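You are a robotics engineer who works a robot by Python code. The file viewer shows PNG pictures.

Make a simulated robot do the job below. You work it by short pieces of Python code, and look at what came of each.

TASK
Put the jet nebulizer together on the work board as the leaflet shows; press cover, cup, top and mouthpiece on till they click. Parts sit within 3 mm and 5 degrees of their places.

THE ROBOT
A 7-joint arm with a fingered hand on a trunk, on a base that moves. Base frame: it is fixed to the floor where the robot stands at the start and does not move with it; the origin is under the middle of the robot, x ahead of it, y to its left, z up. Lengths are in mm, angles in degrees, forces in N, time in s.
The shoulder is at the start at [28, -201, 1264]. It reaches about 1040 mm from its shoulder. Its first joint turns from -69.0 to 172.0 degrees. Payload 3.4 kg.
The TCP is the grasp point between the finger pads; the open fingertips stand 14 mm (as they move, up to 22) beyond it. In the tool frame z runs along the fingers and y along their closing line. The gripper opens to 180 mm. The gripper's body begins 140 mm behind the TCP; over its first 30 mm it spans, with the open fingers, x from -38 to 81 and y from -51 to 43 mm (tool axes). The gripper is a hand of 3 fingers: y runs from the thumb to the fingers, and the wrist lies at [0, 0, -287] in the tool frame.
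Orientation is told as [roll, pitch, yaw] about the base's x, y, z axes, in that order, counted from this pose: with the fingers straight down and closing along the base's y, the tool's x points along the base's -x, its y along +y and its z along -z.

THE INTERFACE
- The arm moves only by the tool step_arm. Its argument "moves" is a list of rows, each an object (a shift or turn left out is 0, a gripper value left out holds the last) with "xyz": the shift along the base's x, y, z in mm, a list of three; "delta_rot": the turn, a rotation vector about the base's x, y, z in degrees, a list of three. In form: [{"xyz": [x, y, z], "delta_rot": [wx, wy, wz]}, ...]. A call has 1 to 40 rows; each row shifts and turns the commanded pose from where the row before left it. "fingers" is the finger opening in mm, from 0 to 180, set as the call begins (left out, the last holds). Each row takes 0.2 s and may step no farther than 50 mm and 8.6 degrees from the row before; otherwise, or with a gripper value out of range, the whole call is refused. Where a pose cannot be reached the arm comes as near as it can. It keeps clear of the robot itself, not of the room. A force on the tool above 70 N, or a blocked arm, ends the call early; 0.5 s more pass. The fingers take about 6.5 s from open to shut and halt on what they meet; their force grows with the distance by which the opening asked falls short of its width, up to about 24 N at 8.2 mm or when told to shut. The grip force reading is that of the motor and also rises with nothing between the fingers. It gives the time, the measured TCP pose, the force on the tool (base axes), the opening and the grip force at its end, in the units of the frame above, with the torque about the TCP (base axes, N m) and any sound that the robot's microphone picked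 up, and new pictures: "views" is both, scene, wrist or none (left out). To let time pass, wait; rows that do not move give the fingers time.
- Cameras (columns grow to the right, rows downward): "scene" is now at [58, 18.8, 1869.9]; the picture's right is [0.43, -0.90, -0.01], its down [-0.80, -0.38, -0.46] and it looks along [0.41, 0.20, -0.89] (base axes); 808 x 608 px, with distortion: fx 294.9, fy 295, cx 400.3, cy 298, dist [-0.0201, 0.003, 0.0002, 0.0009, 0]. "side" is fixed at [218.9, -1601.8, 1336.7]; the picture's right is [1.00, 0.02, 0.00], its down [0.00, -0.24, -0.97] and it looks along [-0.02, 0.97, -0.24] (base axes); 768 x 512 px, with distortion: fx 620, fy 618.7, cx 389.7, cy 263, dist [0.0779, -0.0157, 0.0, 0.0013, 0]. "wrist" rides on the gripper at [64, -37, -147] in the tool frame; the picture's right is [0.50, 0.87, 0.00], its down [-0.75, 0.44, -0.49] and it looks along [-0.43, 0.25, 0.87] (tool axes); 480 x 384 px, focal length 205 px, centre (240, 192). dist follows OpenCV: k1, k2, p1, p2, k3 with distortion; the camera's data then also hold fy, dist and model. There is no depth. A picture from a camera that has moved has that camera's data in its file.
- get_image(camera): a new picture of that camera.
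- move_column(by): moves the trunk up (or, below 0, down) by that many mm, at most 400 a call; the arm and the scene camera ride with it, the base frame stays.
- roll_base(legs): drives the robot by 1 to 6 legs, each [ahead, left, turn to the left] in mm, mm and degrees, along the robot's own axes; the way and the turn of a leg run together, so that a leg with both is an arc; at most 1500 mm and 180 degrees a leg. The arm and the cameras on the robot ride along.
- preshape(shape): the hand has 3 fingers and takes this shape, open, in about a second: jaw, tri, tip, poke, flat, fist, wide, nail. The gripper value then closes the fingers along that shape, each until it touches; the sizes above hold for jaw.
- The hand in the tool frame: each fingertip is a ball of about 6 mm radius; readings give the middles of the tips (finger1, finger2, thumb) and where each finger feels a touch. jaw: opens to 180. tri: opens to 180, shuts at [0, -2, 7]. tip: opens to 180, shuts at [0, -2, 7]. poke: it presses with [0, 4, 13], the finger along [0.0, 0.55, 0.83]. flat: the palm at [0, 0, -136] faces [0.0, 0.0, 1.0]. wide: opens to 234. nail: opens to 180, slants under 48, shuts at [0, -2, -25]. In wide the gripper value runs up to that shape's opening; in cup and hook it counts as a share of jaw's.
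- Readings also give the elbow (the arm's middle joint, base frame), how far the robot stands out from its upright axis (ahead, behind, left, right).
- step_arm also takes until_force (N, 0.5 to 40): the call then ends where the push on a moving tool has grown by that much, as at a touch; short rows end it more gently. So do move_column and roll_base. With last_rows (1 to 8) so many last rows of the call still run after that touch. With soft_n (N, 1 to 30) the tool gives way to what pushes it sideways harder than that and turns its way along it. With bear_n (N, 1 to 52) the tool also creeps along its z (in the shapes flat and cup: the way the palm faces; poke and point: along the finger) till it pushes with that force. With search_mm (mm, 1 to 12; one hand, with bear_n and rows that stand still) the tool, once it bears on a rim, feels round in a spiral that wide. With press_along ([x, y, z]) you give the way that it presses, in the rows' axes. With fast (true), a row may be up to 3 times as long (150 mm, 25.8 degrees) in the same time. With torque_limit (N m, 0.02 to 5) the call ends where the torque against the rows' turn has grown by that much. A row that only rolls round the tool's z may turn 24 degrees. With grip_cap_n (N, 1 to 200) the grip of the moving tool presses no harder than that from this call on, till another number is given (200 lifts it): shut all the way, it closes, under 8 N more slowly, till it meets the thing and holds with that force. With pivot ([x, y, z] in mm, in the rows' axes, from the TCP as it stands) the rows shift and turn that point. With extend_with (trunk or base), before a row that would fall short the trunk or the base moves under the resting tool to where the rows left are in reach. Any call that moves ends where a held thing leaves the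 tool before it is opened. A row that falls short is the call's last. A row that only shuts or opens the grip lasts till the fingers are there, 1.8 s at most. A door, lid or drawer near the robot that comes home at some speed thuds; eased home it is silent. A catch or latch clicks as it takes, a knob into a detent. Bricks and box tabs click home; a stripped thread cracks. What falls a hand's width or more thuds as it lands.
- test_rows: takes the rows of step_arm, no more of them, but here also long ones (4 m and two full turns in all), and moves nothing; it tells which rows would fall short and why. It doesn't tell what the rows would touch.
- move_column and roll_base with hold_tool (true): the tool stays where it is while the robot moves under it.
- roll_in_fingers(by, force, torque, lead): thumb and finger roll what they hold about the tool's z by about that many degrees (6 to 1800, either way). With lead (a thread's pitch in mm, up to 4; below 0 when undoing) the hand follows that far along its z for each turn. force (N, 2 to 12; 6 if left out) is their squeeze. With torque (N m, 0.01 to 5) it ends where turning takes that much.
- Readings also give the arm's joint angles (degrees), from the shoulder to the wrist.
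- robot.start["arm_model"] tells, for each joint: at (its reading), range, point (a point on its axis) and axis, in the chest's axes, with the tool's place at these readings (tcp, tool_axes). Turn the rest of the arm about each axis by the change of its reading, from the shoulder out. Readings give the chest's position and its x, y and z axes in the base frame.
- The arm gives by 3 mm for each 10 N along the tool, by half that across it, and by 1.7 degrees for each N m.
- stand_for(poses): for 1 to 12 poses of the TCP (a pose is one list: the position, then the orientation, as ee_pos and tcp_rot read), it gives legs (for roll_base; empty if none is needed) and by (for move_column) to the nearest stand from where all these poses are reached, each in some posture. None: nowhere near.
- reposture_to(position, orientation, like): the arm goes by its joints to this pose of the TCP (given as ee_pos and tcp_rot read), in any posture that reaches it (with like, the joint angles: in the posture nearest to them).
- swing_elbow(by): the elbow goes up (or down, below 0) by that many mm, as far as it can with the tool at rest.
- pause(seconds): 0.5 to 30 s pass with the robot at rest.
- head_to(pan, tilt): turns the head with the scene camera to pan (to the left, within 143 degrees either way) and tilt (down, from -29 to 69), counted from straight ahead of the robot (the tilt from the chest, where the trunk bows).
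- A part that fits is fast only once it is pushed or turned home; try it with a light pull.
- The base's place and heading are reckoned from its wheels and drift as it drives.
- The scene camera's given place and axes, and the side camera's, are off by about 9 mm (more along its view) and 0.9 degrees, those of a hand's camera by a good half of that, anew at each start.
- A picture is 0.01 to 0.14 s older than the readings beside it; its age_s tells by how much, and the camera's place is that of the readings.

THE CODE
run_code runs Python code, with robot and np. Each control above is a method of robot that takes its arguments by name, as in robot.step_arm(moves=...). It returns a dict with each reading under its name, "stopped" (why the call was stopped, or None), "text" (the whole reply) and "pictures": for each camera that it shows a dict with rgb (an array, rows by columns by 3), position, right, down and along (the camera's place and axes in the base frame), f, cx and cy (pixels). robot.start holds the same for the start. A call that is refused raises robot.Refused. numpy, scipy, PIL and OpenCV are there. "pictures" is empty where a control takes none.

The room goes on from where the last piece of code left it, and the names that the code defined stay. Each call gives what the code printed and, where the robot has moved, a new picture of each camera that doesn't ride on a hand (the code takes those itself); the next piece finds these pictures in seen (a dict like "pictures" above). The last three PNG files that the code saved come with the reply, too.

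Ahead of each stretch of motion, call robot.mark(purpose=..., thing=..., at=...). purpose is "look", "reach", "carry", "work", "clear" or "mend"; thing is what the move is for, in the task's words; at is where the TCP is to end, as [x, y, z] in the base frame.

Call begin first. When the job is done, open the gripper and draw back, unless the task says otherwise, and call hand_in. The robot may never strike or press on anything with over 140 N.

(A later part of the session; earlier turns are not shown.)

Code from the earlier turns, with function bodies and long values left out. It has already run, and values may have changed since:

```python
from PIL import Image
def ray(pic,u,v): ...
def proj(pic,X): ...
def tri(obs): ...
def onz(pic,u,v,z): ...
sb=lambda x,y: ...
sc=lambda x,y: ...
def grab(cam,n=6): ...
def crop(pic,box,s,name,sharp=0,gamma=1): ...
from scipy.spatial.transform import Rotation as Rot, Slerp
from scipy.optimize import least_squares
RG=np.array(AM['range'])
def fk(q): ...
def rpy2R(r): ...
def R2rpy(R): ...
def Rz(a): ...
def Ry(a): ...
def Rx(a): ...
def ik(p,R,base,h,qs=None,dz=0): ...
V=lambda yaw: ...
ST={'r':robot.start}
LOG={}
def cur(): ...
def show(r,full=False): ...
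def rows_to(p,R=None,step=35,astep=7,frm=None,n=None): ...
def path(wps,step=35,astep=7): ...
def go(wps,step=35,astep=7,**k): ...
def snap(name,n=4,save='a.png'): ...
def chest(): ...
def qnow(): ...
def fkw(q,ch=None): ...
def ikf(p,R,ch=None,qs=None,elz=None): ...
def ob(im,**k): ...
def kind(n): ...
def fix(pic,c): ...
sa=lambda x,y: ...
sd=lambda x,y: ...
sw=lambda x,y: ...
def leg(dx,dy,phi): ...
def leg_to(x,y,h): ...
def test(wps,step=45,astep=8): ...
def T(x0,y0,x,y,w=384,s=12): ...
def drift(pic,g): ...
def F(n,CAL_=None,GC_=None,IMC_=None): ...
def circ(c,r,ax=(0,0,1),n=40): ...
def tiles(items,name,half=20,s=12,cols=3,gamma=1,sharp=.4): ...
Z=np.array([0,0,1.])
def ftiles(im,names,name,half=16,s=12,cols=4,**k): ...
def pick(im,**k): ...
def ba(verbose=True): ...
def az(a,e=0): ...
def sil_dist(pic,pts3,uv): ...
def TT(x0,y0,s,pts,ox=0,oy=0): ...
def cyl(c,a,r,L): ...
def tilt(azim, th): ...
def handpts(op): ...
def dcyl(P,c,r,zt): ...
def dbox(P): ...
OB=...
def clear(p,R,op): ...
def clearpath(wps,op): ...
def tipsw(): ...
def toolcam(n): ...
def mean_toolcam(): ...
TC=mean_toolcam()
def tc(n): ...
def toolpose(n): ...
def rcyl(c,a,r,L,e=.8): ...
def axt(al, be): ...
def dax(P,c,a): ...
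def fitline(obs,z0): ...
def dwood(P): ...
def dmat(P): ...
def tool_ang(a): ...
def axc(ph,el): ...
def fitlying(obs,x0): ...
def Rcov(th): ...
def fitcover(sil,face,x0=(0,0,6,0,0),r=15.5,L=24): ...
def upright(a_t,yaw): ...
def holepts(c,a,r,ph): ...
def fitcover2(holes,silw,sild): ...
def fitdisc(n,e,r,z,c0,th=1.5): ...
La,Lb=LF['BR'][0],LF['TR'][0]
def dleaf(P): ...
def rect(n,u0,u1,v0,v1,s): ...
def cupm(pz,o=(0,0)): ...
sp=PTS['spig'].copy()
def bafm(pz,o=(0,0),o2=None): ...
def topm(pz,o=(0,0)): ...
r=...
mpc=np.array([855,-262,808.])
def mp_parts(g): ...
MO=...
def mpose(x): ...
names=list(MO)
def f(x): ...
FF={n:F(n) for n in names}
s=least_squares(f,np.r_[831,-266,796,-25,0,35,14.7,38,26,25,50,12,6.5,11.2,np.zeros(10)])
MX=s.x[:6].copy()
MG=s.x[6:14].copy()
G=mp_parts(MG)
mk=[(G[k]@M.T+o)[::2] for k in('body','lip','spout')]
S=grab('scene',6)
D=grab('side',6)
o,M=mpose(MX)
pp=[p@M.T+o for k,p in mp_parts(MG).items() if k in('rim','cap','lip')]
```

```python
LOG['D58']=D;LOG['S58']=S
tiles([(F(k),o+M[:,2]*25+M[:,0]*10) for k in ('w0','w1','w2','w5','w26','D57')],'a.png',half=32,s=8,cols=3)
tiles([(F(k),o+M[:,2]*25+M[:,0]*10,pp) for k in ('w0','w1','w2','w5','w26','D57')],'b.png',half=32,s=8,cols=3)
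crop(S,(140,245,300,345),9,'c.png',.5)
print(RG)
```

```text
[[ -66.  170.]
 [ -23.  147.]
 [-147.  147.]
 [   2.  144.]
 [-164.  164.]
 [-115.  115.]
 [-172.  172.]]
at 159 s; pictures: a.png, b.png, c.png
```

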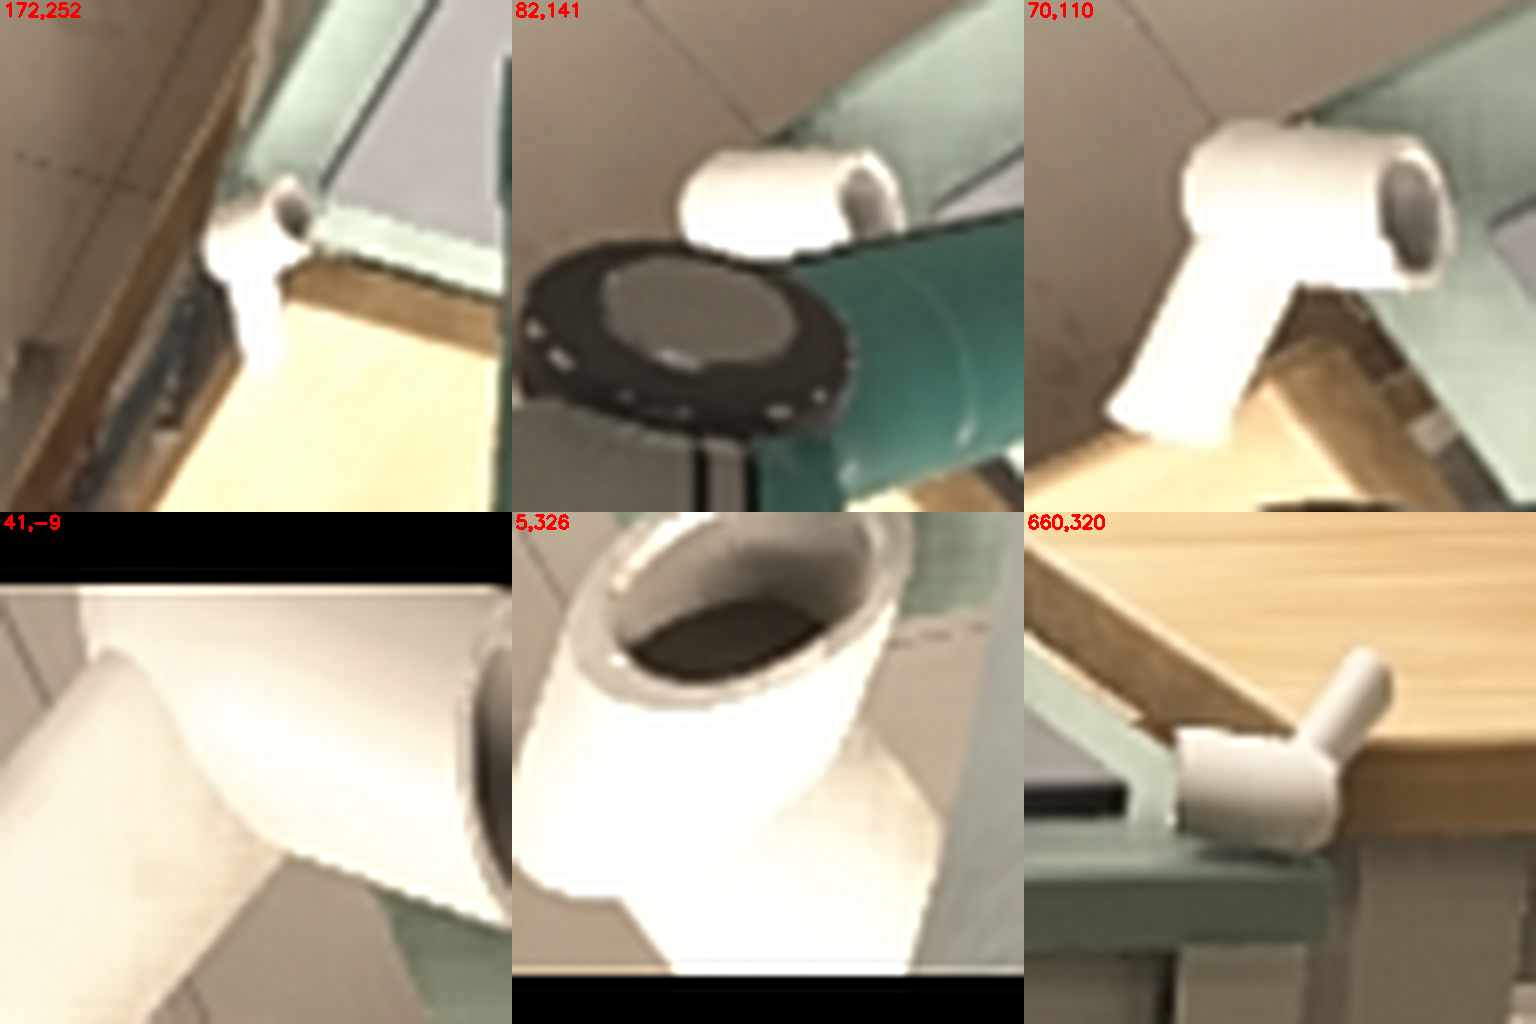

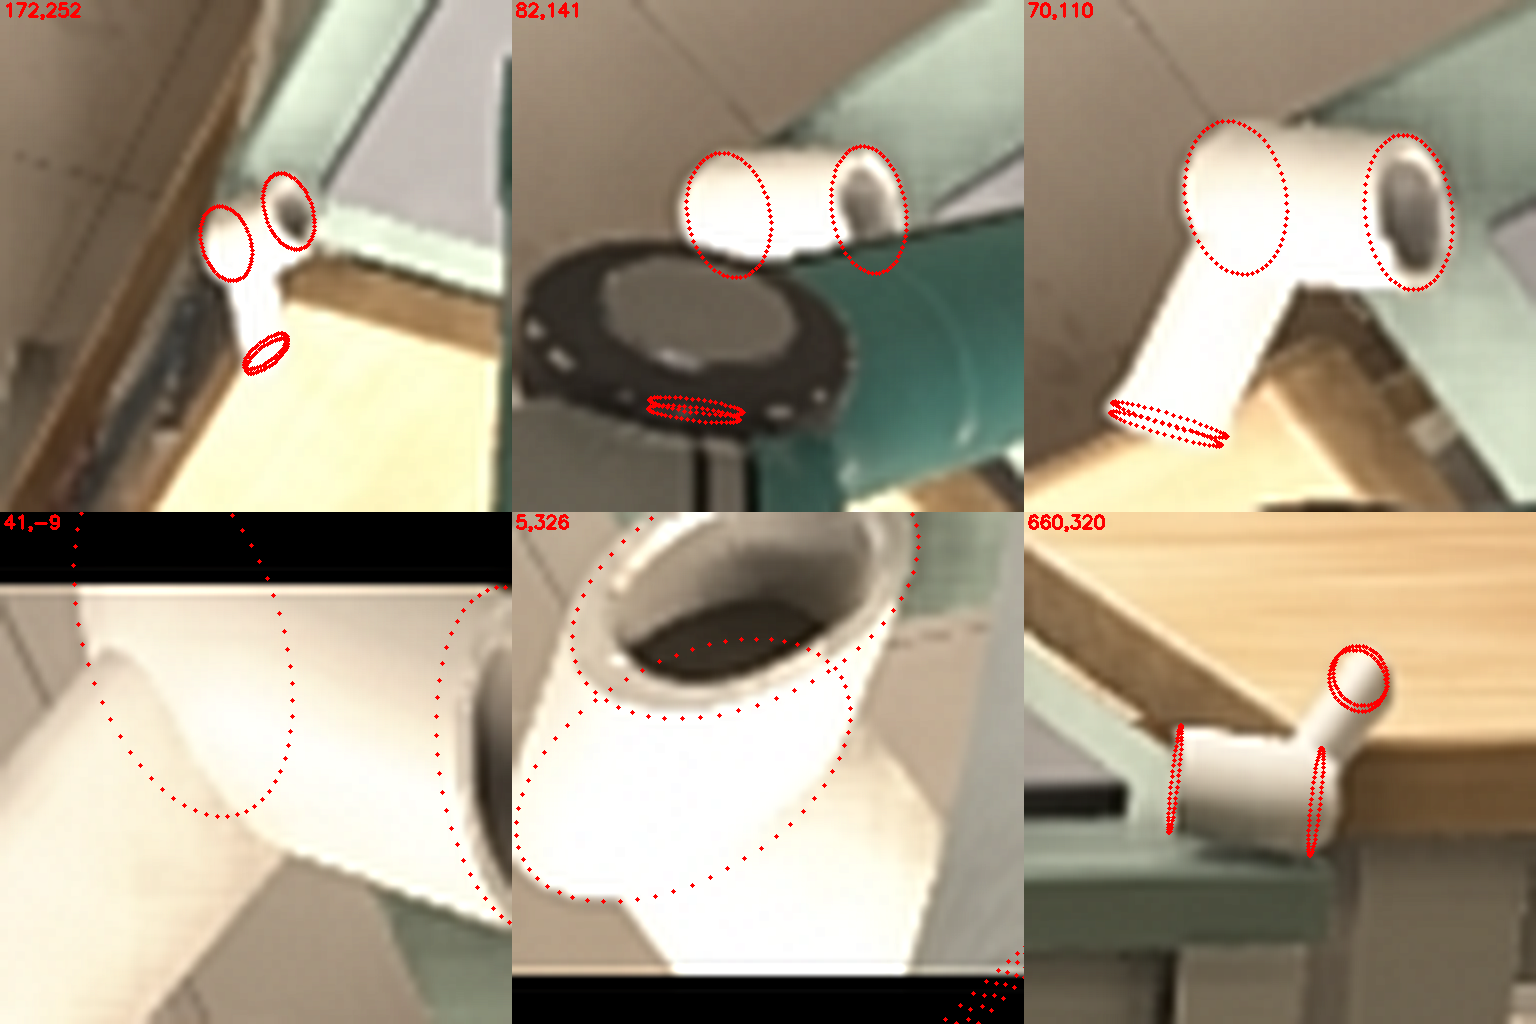

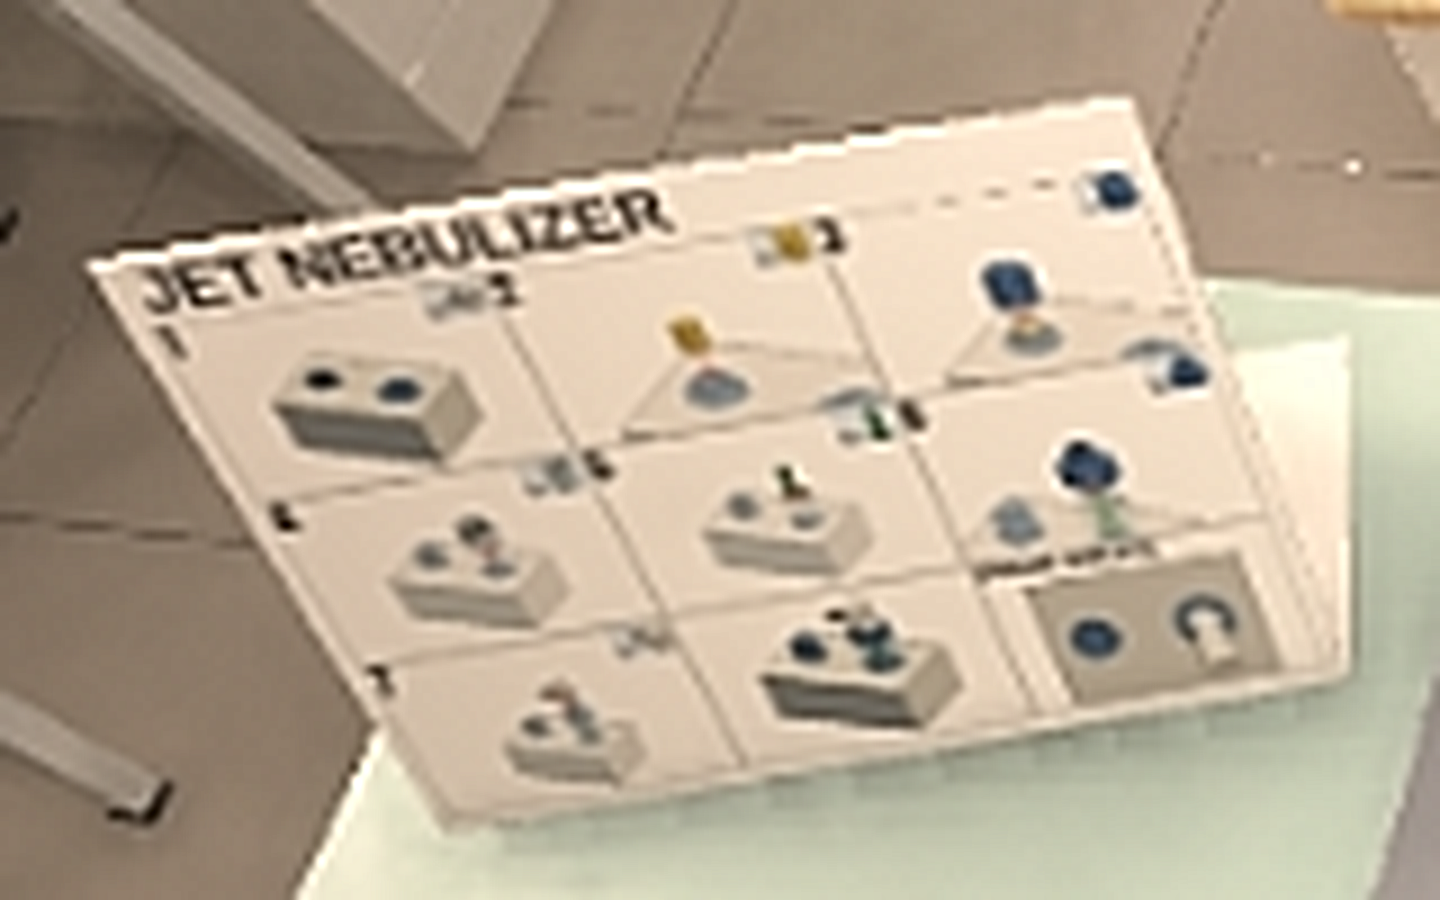

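```python
for k in LOG:
    if k[0]=='w' and 'r' in LOG[k] and 6<=int(k[1:])<=34:
        r=LOG[k]['r'];ft=np.array(r['fingertips'])
        ex=[l for l in r['text'].split('\n') if 'touch' in l or 'feel' in l]
        print(k,r['time_s'],r['ee_pos'],r['tcp_rot'],r['finger_gap'],r['finger_force'],np.hypot(ft[:,0],ft[:,1]).round(1),ft[:,2],ex)
print(robot.start['arm_model'])
```

```text
w6 25.0 [730.3, -129.3, 806.4] [-0.1, 0.2, 55.3] 33.5 0.0 [23.5 23.2 23.3] [7.1 7.7 7.1] ['touch: [-, [-20.1, 11.8, 13.8], [-1.7, -25.8, 15.3]]']
w7 27.4 [729.2, -132.8, 811.1] [0.0, 0.2, 54.6] 10.6 5.5 [13.3 14.5  9.5] [7.2 6.7 6.9] ['touch: [[8.0, 5.5, 7.6], [-7.4, 5.9, 7.7], [-0.2, -4.2, 7.1]]']
w8 29.8 [642.5, 7.0, 916.0] [-0.1, -0.3, 55.0] 0.2 2.5 [6.6 7.3 4.9] [7.7 8.2 8. ] []
w9 33.3 [689.7, -58.1, 840.7] [-56.9, -0.2, 126.0] 27.1 0.0 [19.7 20.2 19.8] [6.5 7.2 6.7] []
w10 36.1 [695.4, -55.6, 811.0] [-57.1, 0.3, 125.8] 26.8 0.1 [19.4 19.7 19.8] [6.7 7.1 6.7] ['touch: [[23.4, 18.2, 6.9], [-24.1, 17.4, 7.3], -]']
w11 37.3 [695.2, -56.1, 807.4] [-57.1, 0.3, 126.0] 16.5 9.9 [13.5 12.7  8.8] [5.9 6.2 4.3] ['touch: [[7.7, 4.4, 6.3], [-8.2, 4.0, 5.3], [0.0, -5.6, 7.0]]']
w12 38.3 [693.9, -54.6, 812.1] [-57.1, 0.3, 126.0] 16.5 9.7 [13.5 13.3  8.8] [5.9 5.  4.3] ['touch: [[8.0, 5.0, 6.8], [-8.1, 3.5, 5.5], [-0.2, -3.8, 6.6]]']
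w13 40.3 [693.8, -54.7, 812.0] [-57.1, 0.3, 126.0] 16.5 10.1 [13.5 13.3  8.8] [5.9 5.  4.3] ['touch: [[8.1, 6.8, 5.8], [-7.9, 5.6, 6.2], [-0.4, -4.8, 6.3]]']
w14 45.0 [573.5, 85.5, 902.8] [18.0, 0.0, 65.2] 14.8 6.4 [13.1 13.3  9. ] [6.2 5.  6.3] ['touch: [[7.0, 6.7, 7.6], [-7.9, 4.8, 5.4], [0.2, -4.5, 7.8]]']
w15 48.9 [573.2, 85.4, 881.6] [18.2, 0.1, 64.6] 15.3 9.6 [13.3 11.8  7.9] [6.6 5.7 5.6] ['touch: [[6.8, 5.7, 7.5], [-8.5, 4.6, 6.2], [0.5, -3.9, 6.2]]']
w16 51.6 [567.2, 89.4, 889.0] [-0.1, -0.3, 65.1] 32.8 0.0 [21.8 21.8 26.2] [7.3 7.3 8.6] ['touch: [-, -, [4.3, -31.3, 11.0]]']
w17 52.9 [569.2, 86.9, 886.2] [-0.3, -0.2, 64.9] 23.4 0.0 [17.7 17.6 18.1] [7.1 7.  7. ] []
w18 54.2 [568.3, 88.4, 886.7] [-0.3, -0.2, 64.9] 15.6 8.9 [11.7 13.  11.8] [6.7 5.8 6.7] ['touch: [[6.6, 4.9, 5.9], [-7.4, 3.8, 6.4], [-0.3, -7.9, 5.8]]']
w19 55.9 [600.1, 61.4, 902.2] [0.2, 0.0, 64.9] 15.7 9.3 [11.7 13.  11.8] [6.7 5.8 6.7] ['touch: [[6.2, 4.0, 6.6], [-7.1, 4.6, 6.1], [-0.8, -7.7, 6.4]]']
w20 58.4 [601.0, 62.7, 891.2] [0.2, 0.0, 64.9] 16.0 9.1 [11.6 11.6 11.8] [6.8 5.6 6.7] ['touch: [[6.9, 3.7, 4.8], [-6.7, 5.1, 6.8], [0.0, -7.6, 6.3]]']
w21 61.0 [601.3, 63.3, 911.6] [0.2, 0.0, 65.0] 46.6 0.2 [29.4 29.3 29.6] [6.8 7.1 7.1] []
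w22 63.9 [815.7, 23.5, 839.4] [19.1, 30.0, 45.4] 46.6 0.0 [29.4 29.3 29.6] [6.8 7.1 7.1] []
w23 66.2 [824.9, 28.0, 809.4] [19.3, 30.1, 45.4] 46.6 0.1 [29.4 29.3 29.6] [6.8 7.1 7.1] []
w24 68.5 [824.0, 27.5, 807.8] [19.2, 30.1, 45.4] 30.3 7.5 [11.4 21.9 21.3] [4.5 6.9 7.2] ['touch: [-, [-17.5, 9.0, 7.6], [-1.8, -17.4, 7.2]]']
w25 70.4 [821.7, 26.6, 813.6] [19.2, 30.1, 45.4] 29.1 5.8 [10.4 21.5 21.3] [4.3 6.6 7.2] ['touch: [[7.9, 5.8, -2.6], [-15.8, 9.5, 7.2], [-2.2, -17.3, 7.1]]']
w26 76.2 [660.8, -83.4, 815.1] [7.6, 12.5, -21.4] 30.9 5.0 [12.3 21.5 22.2] [5.4 6.6 6.6] ['touch: [-, [-16.4, 8.3, 7.0], [-2.4, -18.3, 7.1]]']
w27 81.2 [669.6, -90.8, 820.2] [39.9, 47.9, -2.4] 50.1 0.1 [30.6 31.6 31.3] [6.6 7.9 6.4] []
w28 83.4 [668.1, -91.3, 813.7] [39.9, 48.0, -2.3] 42.8 0.1 [26.3 27.5 27.3] [7.2 6.8 7.1] ['touch: [-, -, [-3.1, -28.7, 13.9]]']
w29 86.0 [669.1, -92.2, 822.2] [39.9, 47.9, -2.3] 32.3 6.7 [17.5 20.8 20.9] [6.4 6.6 6.5] ['touch: [[11.7, 7.2, 8.1], [-14.7, 7.8, 5.9], [-1.0, -17.4, 5.9]]']
w30 90.8 [599.3, 55.7, 915.7] [-9.0, -21.9, 106.6] 31.1 6.4 [17.8 20.8 20.9] [5.9 6.6 6.5] ['touch: [[12.3, 5.8, 7.9], [-14.4, 7.3, 5.8], [-1.2, -17.2, 6.1]]']
w31 94.4 [600.7, 58.3, 889.7] [-11.1, -19.5, 107.5] 32.5 9.6 [17.8 20.2 20.9] [5.9 5.9 6.5] ['touch: [[12.2, 5.6, 7.9], [-15.7, 7.3, 5.9], [-0.8, -18.7, 5.8]]']
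w32 96.1 [599.6, 58.3, 889.6] [-11.2, -19.5, 107.5] 33.1 9.9 [17.8 20.3 20.9] [5.9 5.7 6.5] ['touch: [[11.6, 6.1, 7.2], [-14.6, 6.6, 6.1], [-0.7, -18.7, 6.2]]']
w33 97.7 [598.9, 59.4, 890.5] [-11.1, -19.5, 107.4] 31.9 10.1 [17.8 19.  20.9] [6.6 6.5 6.5] ['touch: [[12.7, 5.9, 7.1], [-13.1, 7.6, 5.3], [-1.4, -16.9, 6.2]]']
w34 100.4 [599.7, 54.9, 926.9] [-11.2, -19.5, 107.5] 58.1 0.0 [35.8 34.6 35.6] [7.6 7.  7.7] []
{'at': [21.99, 96.56, -7.67, 113.44, -79.37, 99.39, 112.7], 'range': [[-66.0, 170.0], [-23.0, 147.0], [-147.0, 147.0], [2.0, 144.0], [-164.0, 164.0], [-115.0, 115.0], [-172.0, 172.0]], 'point': [[18.1, -118.4, 1.3], [18.1, -193.3, 1.7], [13.1, -307.9, 14.7], [32.6, -575.8, 52.8], [146.6, -561.8, 80.3], [339.7, -408.2, 123.5], [341.3, -408.8, 68.5]], 'axis': [[-0.0002, -1.0, 0.006], [-0.9267, -0.0021, -0.3758], [-0.0431, -0.9928, 0.1119], [-0.2463, 0.1191, 0.9618], [0.9055, 0.3822, 0.1845], [-0.3851, 0.9226, -0.0212], [0.0283, -0.0111, -0.9995]], 'slides': [False, False, False, False, False, False, False], 'tcp': [347.9, -411.4, -163.6], 'tool_axes': [[-0.9996, 0.0003, -0.0283], [0.0006, 0.9999, -0.0111], [0.0283, -0.0111, -0.9995]]}
at 159 s; pictures: none, as the robot has not moved
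```

```python
import time
tiles([(F(k),toolpose(k)[0]) for k in ('w23','w24','w25','w26')],'a.png',half=48,s=6,cols=2)
def Rgrasp(Mm,rho,th,endang):
    # Mm columns: spout, n, axis. rho: direction to the wrist, counted from the spout about the axis; th: wrist leans to closed end; endang: tool angle of the finger on the closed end
    s_,n_,a_=Mm.T
    w=np.cos(np.radians(rho))*s_+np.sin(np.radians(rho))*n_
    w2=np.cos(np.radians(th))*w+np.sin(np.radians(th))*a_
    e=np.cos(np.radians(th))*a_-np.sin(np.radians(th))*w
    z=-w2
    Rb=np.stack([e,np.cross(z,e),z],1)   # x along e
    return Rb@Rz(-endang)
def Mfin(a): return np.stack([az(a),az(a+90),Z],1)
rng=np.random.default_rng(0)
def ikall(p,R,ch,n=10):
    sols=[]
    for i in range(n):
        qs=qnow() if i==0 else rng.uniform(RG[:,0],RG[:,1])
        q,e,el=ikf(p,R,ch,qs)
        if e<2 and not any(np.abs(q-s[0]).max()<12 for s in sols): sols.append((q,el))
    return sols
t0=time.time()
for endang in (270,30,150):
  for rho in (60,75):
    R=Rgrasp(Mfin(54.3),rho,10,endang)
    for q,el in ikall(np.array([530.5,115,950]),R,chest(),8): print('place',endang,rho,q.round(),el.round())
  R=Rgrasp(M,70,10,endang)
  for q,el in ikall(np.array([850,-274,803]),R,chest(),6): print('pick',endang,q.round(),el.round())
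print(time.time()-t0,La)
```

```text
place 270 60 [ 85. -18. 126.  96.  12.  73. 125.] [ 183.  296. 1270.]
place 270 60 [  85.   51. -140.   83.  -73.  115. -172.] [ 571.  212. 1278.]
place 270 75 [  89.   47. -139.  113.  111. -113.   32.] [ 549.  234. 1294.]
place 270 75 [  10.  -18.   31.   91.  -99. -115.  -86.] [198.  14. 963.]
pick 270 [ -56.   27.   90.   45. -110.   89.   10.] [ 532. -320. 1143.]
pick 270 [130.  98.  85.  69.  80.  72. -48.] [ 688. -100. 1275.]
pick 270 [ -36.   28.  102.   66.   45. -106. -158.] [ 529. -248. 1068.]
pick 270 [ -53.   25.   86.   69.   70.  -93. -149.] [ 518. -315. 1121.]
pick 270 [ 101.  145. -133.   47.  -55.   67.    7.] [ 567. -339. 1248.]
place 30 60 [ 25. -22.  47. 104.  61. 112. -41.] [ 169.   99. 1004.]
place 30 60 [ 89. -13. 133.  95.   4.  73.  12.] [ 211.  308. 1294.]
place 30 60 [  86.   52. -133.  104.  117. -115.  -89.] [ 576.  209. 1286.]
place 30 60 [  24.  -19.   51.   83. -107. -115.  160.] [189.  96. 995.]
place 30 75 [  86.   47. -140.   91.  -81.  115.   70.] [ 550.  231. 1278.]
place 30 75 [  10.  -19.   32.   91. -100. -114.  155.] [193.  16. 965.]
pick 30 [ -56.   27.   89.   45. -109.   89. -110.] [ 533. -321. 1145.]
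pick 30 [  92.  142. -130.   67.  124.  -58.   87.] [ 587. -329. 1297.]
pick 30 [ 118.   98.  100.   69.   78.   70. -167.] [ 688. -106. 1283.]
pick 30 [ 169.  134.  -44.   54.  -13. -109.   53.] [ 603. -115. 1083.]
pick 30 [ 104.  147. -128.   46.  -62.   70. -111.] [ 560. -341. 1233.]
place 150 60 [  88.  -14.  132.   95.    5.   73. -108.] [ 208.  307. 1292.]
place 150 60 [  85.   51. -140.   83.  -73.  115.  -53.] [ 571.  213. 1278.]
place 150 75 [ 95. -14. 146. 100. -15.  64. -93.] [ 204.  307. 1328.]
place 150 75 [  91.   44. -143.  113.  112. -110.  151.] [ 537.  244. 1305.]
place 150 75 [  11.  -20.   34.   91. -101. -112.   35.] [185.  20. 969.]
place 150 75 [  86.   46. -142.   91.  -80.  114.  -50.] [ 547.  234. 1281.]
pick 150 [ -55.   27.   91.   45. -112.   90.  130.] [ 532. -318. 1139.]
pick 150 [-51.  25.  87.  69.  67. -95. -29.] [ 518. -310. 1115.]
pick 150 [ -33.   29.  105.   65.   40. -108.  -41.] [ 535. -232. 1062.]
pick 150 [  92.  141. -130.   67.  125.  -58.  -33.] [ 588. -328. 1298.]
pick 150 [129.  98.  86.  69.  80.  72.  72.] [ 688. -101. 1276.]
pick 150 [ 170.  132.  -40.   53.  -17. -108.  -69.] [ 609. -109. 1090.]
11.185441732406616 [578.5 463.9 787.4]
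at 159 s; pictures: a.png
```

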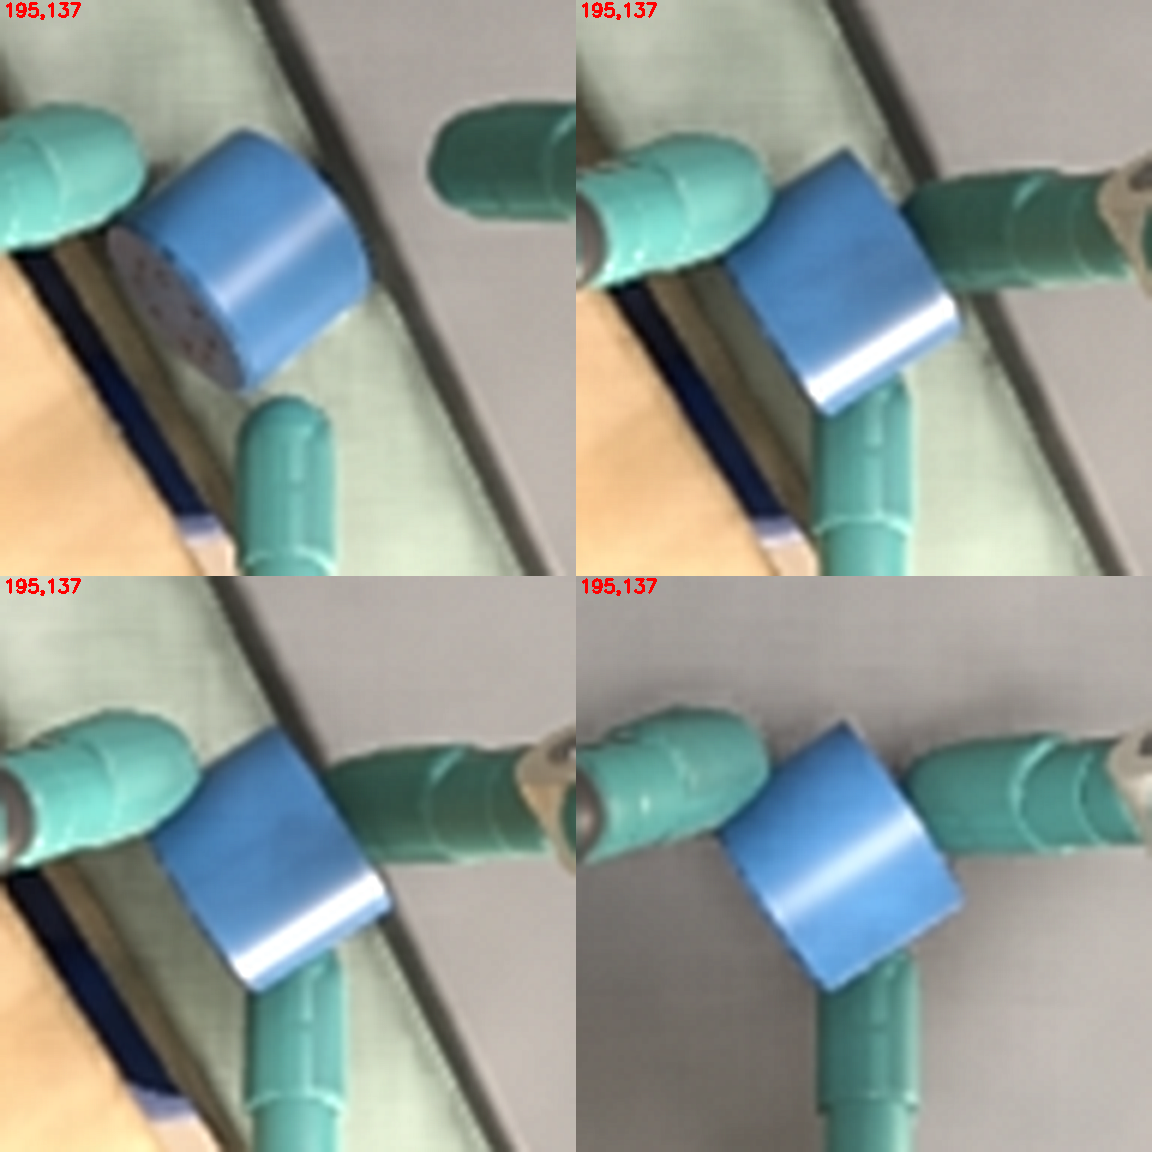

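```python
def longrows(wps):
    frm=cur();rows=[]
    for w in wps:
        p=np.array(w[0],float);R=frm[1] if w[1] is None else w[1]
        rows+=rows_to(p,R,frm=frm,n=w[2] if len(w)>2 else 1);frm=(p,R)
    return rows
for endang in (270,30):
  for rho,th in ((62,5),(75,10)):
    Rp=Rgrasp(M,rho,th,endang);Rf=Rgrasp(Mfin(54.3),rho,th,endang)
    cam=Rf@TC['position']
    print('==',endang,rho,th,R2rpy(Rp),R2rpy(Rf),'cam az',np.degrees(np.arctan2(cam[1],cam[0])).round(),cam.round())
    wps=[([600,40,1000],None),([848,-276,900],Rp,2),([848,-274,803],Rp),([840,-270,900],Rp),([530.5,115,1000],Rf,8),([530.5,115,945],Rf)]
    print(robot.test_rows(moves=longrows(wps))['text'])
```

```text
== 270 62 5 [ 6.5 -2.7 67.8] [-85.   -0.   26.3] cam az 141.0 [-122.  100.   53.]
would fall short: row 9, 10, 11, 12, 13, 14 (row 9: joint 1, 6 at its end (1 is at the shoulder); short by 30.0 mm and 6.0 degrees; another posture of the arm reaches the last pose; with extend_with the robot looks for a place from which the rows are in reach)
fingertips at the last pose, as now bent (base frame): [[511.0, 99.0, 931.0], [555.0, 121.0, 930.0], [535.0, 107.0, 975.0]]
== 270 75 10 [ 11.6 -15.7  67.4] [-80.    0.   39.3] cam az 155.0 [-138.   66.   66.]
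would fall short: row 10, 11, 12, 13, 14 (row 10: joint 1, 6 at its end (1 is at the shoulder); short by 43.0 mm and 8.0 degrees; another posture of the arm reaches the last pose; with extend_with the robot looks for a place from which the rows are in reach)
fingertips at the last pose, as now bent (base frame): [[514.0, 96.0, 931.0], [553.0, 128.0, 930.0], [538.0, 106.0, 974.0]]
== 30 62 5 [  -5.6   -4.3 -171.9] [  80.1   59.6 -162.3] cam az 91.0 [ -3. 159.  49.]
would fall short: row 9, 10, 11, 12, 13, 14 (row 9: joint 1, 6 at its end (1 is at the shoulder); short by 29.0 mm and 6.0 degrees; another posture of the arm reaches the last pose; with extend_with the robot looks for a place from which the rows are in reach)
fingertips at the last pose, as now bent (base frame): [[535.0, 107.0, 974.0], [510.0, 99.0, 931.0], [556.0, 122.0, 930.0]]
== 30 75 10 [ -19.3   -1.8 -170.7] [  70.6   58.5 -157.4] cam az 103.0 [-36. 151.  61.]
would fall short: row 10, 11, 12, 13, 14 (row 10: joint 1, 6 at its end (1 is at the shoulder); short by 43.0 mm and 8.0 degrees; another posture of the arm reaches the last pose; with extend_with the robot looks for a place from which the rows are in reach)
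fingertips at the last pose, as now bent (base frame): [[538.0, 106.0, 973.0], [514.0, 96.0, 931.0], [553.0, 128.0, 930.0]]
at 159 s; pictures: scene, side
```

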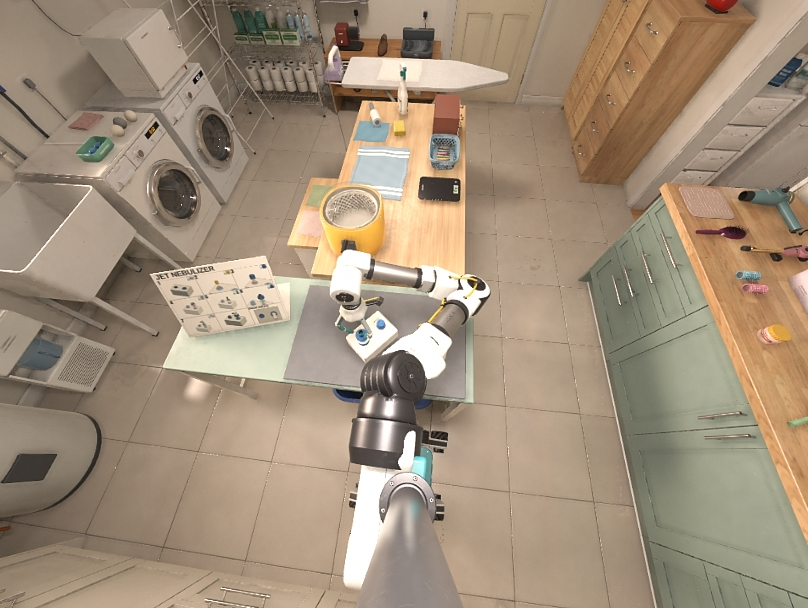

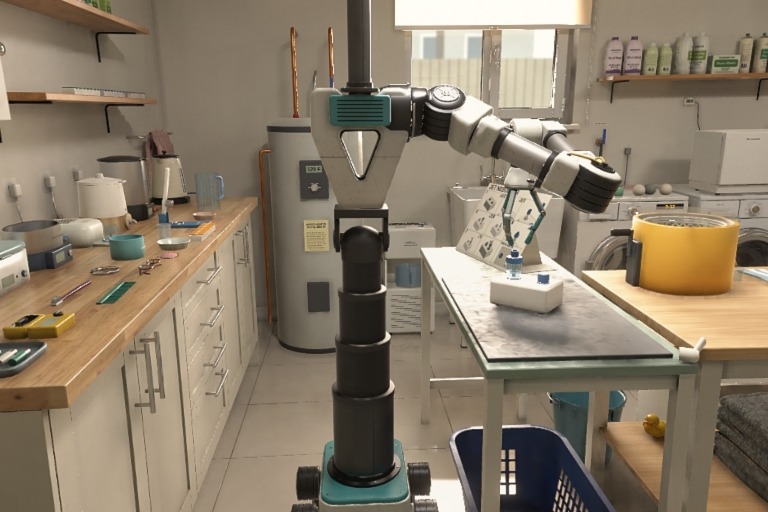

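```python
from scipy.spatial.transform import Slerp
def wpath(p0,Ra,p1,Rb,wc,ex=1.0,n=8):
    w0=np.array(p0)-287*Ra[:,2];w1=np.array(p1)-287*Rb[:,2];sl=Slerp([0,1],Rot.from_matrix([Ra,Rb]));out=[]
    for t in np.linspace(0,1,n+1)[1:]:
        w=(1-t)**2*w0+2*t*(1-t)*np.array(wc,float)+t*t*w1;R=sl(t**ex).as_matrix();out.append((w+287*R[:,2],R))
    return out
endang=30
for rho,th in ((75,10),(62,5)):
  Rp=Rgrasp(M,rho,th,endang);Rf=Rgrasp(Mfin(54.3),rho,th,endang)
  pre=[([600,40,1000],None),([848,-276,900],Rp,2),([848,-274,803],Rp),([840,-270,900],Rp)]
  for wc in ([650,200,1250],[750,350,1250],[550,100,1100],[500,400,1350],[700,300,1100],[450,0,1000]):
    for ex in (0.6,1,2.5):
      wps=pre+wpath([840,-270,900],Rp,[530.5,115,1000],Rf,wc,ex)+[([530.5,115,945],Rf)]
      try: t=robot.test_rows(moves=longrows(wps))['text'].split('\n')[0]
      except robot.Refused as e: t=str(e)
      print(rho,wc,ex,t[:135])
```

```text
75 [650, 200, 1250] 0.6 would fall short: row 9, 10, 11, 12, 13, 14 (row 9: joint 1, 6 at its end (1 is at the shoulder); short by 10.0 mm and 1.0 degrees; ano
75 [650, 200, 1250] 1 would fall short: row 10, 11, 12, 13, 14 (row 10: joint 1, 6 at its end (1 is at the shoulder); short by 10.0 mm and 2.0 degrees; anoth
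75 [650, 200, 1250] 2.5 every row is in reach
75 [750, 350, 1250] 0.6 would fall short: row 10, 11, 12, 13, 14 (row 10: joint 1, 6 at its end (1 is at the shoulder); short by 61.0 mm and 8.0 degrees; anoth
75 [750, 350, 1250] 1 would fall short: row 13, 14 (row 13: joint 1, 2 at its end (1 is at the shoulder); short by 61.0 mm and 7.0 degrees; another posture o
75 [750, 350, 1250] 2.5 would fall short: row 13 (row 13: joint 3, 6 at its end (1 is at the shoulder); short by 3.0 mm and 1.0 degrees; another posture of the
75 [550, 100, 1100] 0.6 would fall short: row 10, 11, 12, 13, 14 (row 10: joint 1, 6 at its end (1 is at the shoulder); short by 64.0 mm and 8.0 degrees; anoth
75 [550, 100, 1100] 1 would fall short: row 12, 13, 14 (row 12: joint 1 at its end (1 is at the shoulder); short by 24.0 mm and 4.0 degrees; another posture 
75 [550, 100, 1100] 2.5 every row is in reach
75 [500, 400, 1350] 0.6 would fall short: row 8, 9, 10, 11, 12, 13, 14 (row 8: joint 1, 6 at its end (1 is at the shoulder); short by 8.0 mm and 1.0 degrees; a
75 [500, 400, 1350] 1 would fall short: row 10, 11, 12, 13, 14 (row 10: joint 1, 6 at its end (1 is at the shoulder); short by 40.0 mm and 10.0 degrees; anot
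75 [500, 400, 1350] 2.5 every row is in reach
75 [700, 300, 1100] 0.6 would fall short: row 12, 13, 14 (row 12: joint 1, 2 at its end (1 is at the shoulder); short by 10.0 mm and 1.0 degrees; another postu
75 [700, 300, 1100] 1 would fall short: row 11, 13 (row 11: joint 6 at its end (1 is at the shoulder); short by 7.0 mm and 1.0 degrees; another posture of th
75 [700, 300, 1100] 2.5 would fall short: row 13 (row 13: joint 3, 6 at its end (1 is at the shoulder); short by 3.0 mm and 1.0 degrees; another posture of the
75 [450, 0, 1000] 0.6 would fall short: row 9, 10, 11, 12, 13, 14 (row 9: joint 1, 5 at its end (1 is at the shoulder); short by 50.0 mm and 8.0 degrees; ano
75 [450, 0, 1000] 1 would fall short: row 13 (row 13: joint 3, 6 at its end (1 is at the shoulder); short by 4.0 mm and 1.0 degrees; another posture of the
75 [450, 0, 1000] 2.5 every row is in reach
62 [650, 200, 1250] 0.6 would fall short: row 8, 9, 10, 11, 12, 13, 14 (row 8: joint 1, 6 at its end (1 is at the shoulder); short by 5.0 mm and 1.0 degrees; a
62 [650, 200, 1250] 1 would fall short: row 9, 10, 11, 12, 13, 14 (row 9: joint 1, 6 at its end (1 is at the shoulder); short by 9.0 mm and 2.0 degrees; anot
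62 [650, 200, 1250] 2.5 would fall short: row 13, 14 (row 13: joint 3, 6 at its end (1 is at the shoulder); short by 22.0 mm and 6.0 degrees; another posture o
62 [750, 350, 1250] 0.6 would fall short: row 9, 10, 11, 12, 13, 14 (row 9: joint 1, 6 at its end (1 is at the shoulder); short by 69.0 mm and 9.0 degrees; ano
62 [750, 350, 1250] 1 would fall short: row 10, 11, 12, 13, 14 (row 10: joint 1, 6 at its end (1 is at the shoulder); short by 24.0 mm and 5.0 degrees; anoth
62 [750, 350, 1250] 2.5 would fall short: row 13, 14 (row 13: joint 3, 6 at its end (1 is at the shoulder); short by 29.0 mm and 7.0 degrees; another posture o
62 [550, 100, 1100] 0.6 would fall short: row 9, 10, 11, 12, 13, 14 (row 9: joint 1, 6 at its end (1 is at the shoulder); short by 47.0 mm and 6.0 degrees; ano
62 [550, 100, 1100] 1 would fall short: row 12, 13, 14 (row 12: joint 1 at its end (1 is at the shoulder); short by 43.0 mm and 7.0 degrees; another posture 
62 [550, 100, 1100] 2.5 would fall short: row 13, 14 (row 13: joint 3, 6 at its end (1 is at the shoulder); short by 20.0 mm and 5.0 degrees; another posture o
62 [500, 400, 1350] 0.6 would fall short: row 8, 9, 10, 11, 12, 13, 14 (row 8: joint 1, 6 at its end (1 is at the shoulder); short by 94.0 mm and 11.0 degrees;
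62 [500, 400, 1350] 1 would fall short: row 8, 9, 10, 11, 12, 13, 14 (row 8: joint 1, 6 at its end (1 is at the shoulder); short by 6.0 mm and 1.0 degrees; a
62 [500, 400, 1350] 2.5 would fall short: row 13, 14 (row 13: joint 3, 6 at its end (1 is at the shoulder); short by 18.0 mm and 7.0 degrees; another posture o
62 [700, 300, 1100] 0.6 would fall short: row 9, 10, 11, 12, 13, 14 (row 9: joint 1, 6 at its end (1 is at the shoulder); short by 10.0 mm and 1.0 degrees; ano
62 [700, 300, 1100] 1 would fall short: row 11, 13, 14 (row 11: joint 6 at its end (1 is at the shoulder); short by 30.0 mm and 5.0 degrees; another posture 
62 [700, 300, 1100] 2.5 would fall short: row 13, 14 (row 13: joint 3, 6 at its end (1 is at the shoulder); short by 26.0 mm and 5.0 degrees; another posture o
62 [450, 0, 1000] 0.6 would fall short: row 9, 10, 11, 12, 13, 14 (row 9: joint 1, 5, 6 at its end (1 is at the shoulder); short by 25.0 mm and 4.0 degrees; 
62 [450, 0, 1000] 1 would fall short: row 13, 14 (row 13: joint 3, 6 at its end (1 is at the shoulder); short by 28.0 mm and 4.0 degrees; another posture o
62 [450, 0, 1000] 2.5 would fall short: row 13, 14 (row 13: joint 3, 6 at its end (1 is at the shoulder); short by 19.0 mm and 4.0 degrees; another posture o
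at 159 s; pictures: scene, side
```

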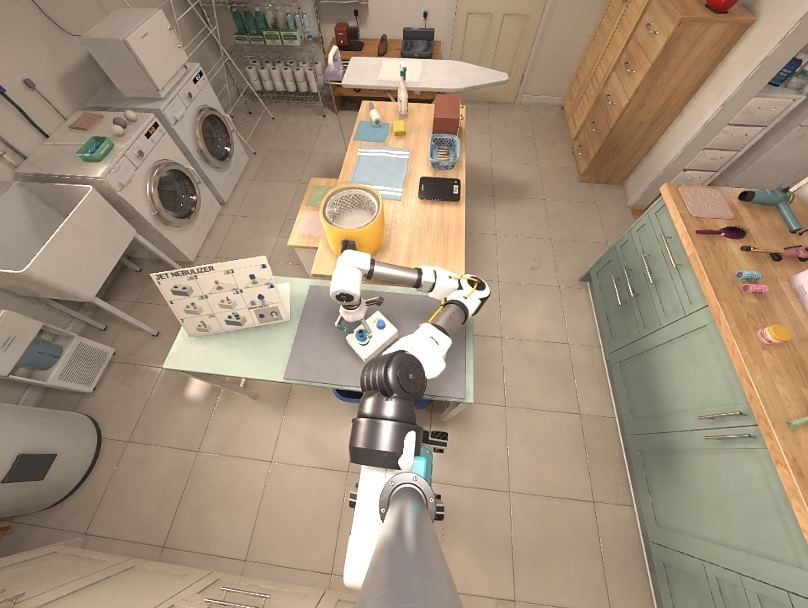

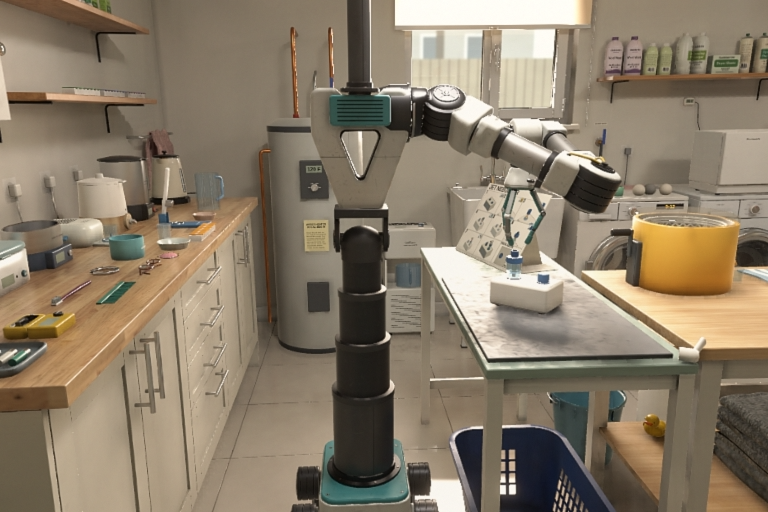

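```python
from scipy.optimize import minimize
def margin(p,R,ch,qs):
    def eq(x):
        a,b,_=fkw(x[:7],ch);return np.r_[(a-p)/10,30*Rot.from_matrix(b@R.T).as_rotvec()]
    s=minimize(lambda x:-x[7],np.r_[qs,0],constraints=[{'type':'eq','fun':eq},{'type':'ineq','fun':lambda x:np.r_[x[:7]-RG[:,0]-x[7],RG[:,1]-x[:7]-x[7]]}],method='SLSQP',options={'maxiter':60})
    return s.x
cp,cr=chest()
for rho,th in ((62,0),(62,10),(75,0),(75,10),(85,10)):
    Rf=Rgrasp(Mfin(54.3),rho,th,30);out=[]
    for d in ([0,0,0],[0,0,100],[-12,150,100],[-100,150,100],[-25,300,100],[-150,300,100]):
        x=margin(np.array([530.5,115,950]),Rf,(cp+d,cr),[86,47,-140,91,-81,115,70]);out.append(round(x[7],1))
        if d==[0,0,100]: qq=x[:7].round()
    print(rho,th,out,qq)
```

```text
62 0 [np.float64(-1.7), np.float64(1.6), np.float64(9.1), np.float64(8.8), np.float64(16.4), np.float64(16.8)] [  67.   34. -145.   57.  -68.  113.   56.]
62 10 [np.float64(2.3), np.float64(7.1), np.float64(13.0), np.float64(12.5), np.float64(19.7), np.float64(20.4)] [  72.   41. -140.   68.  -73.  108.   62.]
75 0 [np.float64(-1.2), np.float64(2.4), np.float64(8.0), np.float64(8.1), np.float64(13.8), np.float64(14.8)] [  68.   32. -145.   65.  -77.  113.   61.]
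75 10 [np.float64(2.5), np.float64(7.2), np.float64(11.5), np.float64(11.2), np.float64(16.5), np.float64(17.8)] [  73.   39. -140.   76.  -82.  108.   65.]
85 10 [np.float64(2.4), np.float64(6.9), np.float64(9.9), np.float64(9.8), np.float64(13.6), np.float64(15.2)] [  73.   36. -140.   81.  -88.  108.   68.]
at 159 s; pictures: none, as the robot has not moved
```

```python
def cyl(c,r,z1): return lambda P:(lambda d:np.linalg.norm(np.maximum(d,0),axis=1)+np.minimum(d.max(1),0))(np.stack([np.hypot(P[:,0]-c[0],P[:,1]-c[1])-r,P[:,2]-z1],1))
OB['topdisc']=cyl((530.5,115),23,927.5);OB['topout']=cyl((530.5,115),11,946.5)
def grasp_pose(MXv,rho,th,h,dw=1.0):
    o,M=mpose(MXv);R=Rgrasp(M,rho,th,30)
    e=R@az(30);return o+h*M[:,2]+11.4*e-(7+dw)*R[:,2],R
pg,Rg=grasp_pose(MX,65,12,12)
pre=pg-65*Rg[:,2]
print(pg,R2rpy(Rg),pre,clear(pg,Rg,50))
p0,Ra=cur();sl=Slerp([0,1],Rot.from_matrix([Ra,Rg]))
wps=[(p0*(1-t)+pre*t+Z*90*t*(1-t),sl(t).as_matrix()) for t in (.2,.4,.6,.8,1)]
print(clearpath(wps,50))
if test(wps+[(pg,Rg)]):
    robot.mark(purpose='reach',thing='mouthpiece',at=pg.round().tolist())
    r=go(wps,40,7.5,fingers=50)
    snap('w58',6,'a.png');LOG['D59']=grab('side',8)
    tiles([(F(k),o+M[:,2]*25+M[:,0]*10,pp) for k in ('w58',)],'b.png',half=60,s=9)
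```

```text
[ 854.6 -276.5  800.4] [ -11.8   -8.7 -170.7] [ 866.3 -288.   863.3] {'mat': 21.4, 'comp': 328.9, 'topdisc': 440.0, 'topout': 452.0, 'baffle': 456.0, 'fryer': 387.3, 'fryhandle': 398.7, 'wood': 25.4, 'green': -1.9, 'leaf': 737.4, 'cover': 361.4, 'cup': 441.0}
{'mat': 72.6, 'comp': 82.5, 'topdisc': 33.8, 'topout': 15.7, 'baffle': 30.5, 'fryer': 306.9, 'fryhandle': 183.0, 'wood': 63.6, 'green': 61.0, 'leaf': 259.5, 'cover': 62.6, 'cup': 39.4}
every row is in reach
time_s: 163.2 | ee_pos: [866.5, -287.4, 865.1] | tcp_rot: [-11.7, -9.3, -171.1] | ft_force: [0.0, -0.4, -0.3] | torque: [0.0, -0.01, 0.01] | finger_gap: 50.1 | finger_force: 0.0 | fingertips: [[27.0, 14.6, 7.2], [-27.8, 15.3, 6.6], [0.3, -30.5, 6.5]] | joint angles: [-64.2, 32.1, 89.1, 43.5, -105.6, 95.2, -106.5] | elbow: [560.7, -322.6, 1192.6] | joints allow a turn about the tool's z of: [280.0, -60.0]
at 163 s; pictures: scene, side, a.png, b.png
```

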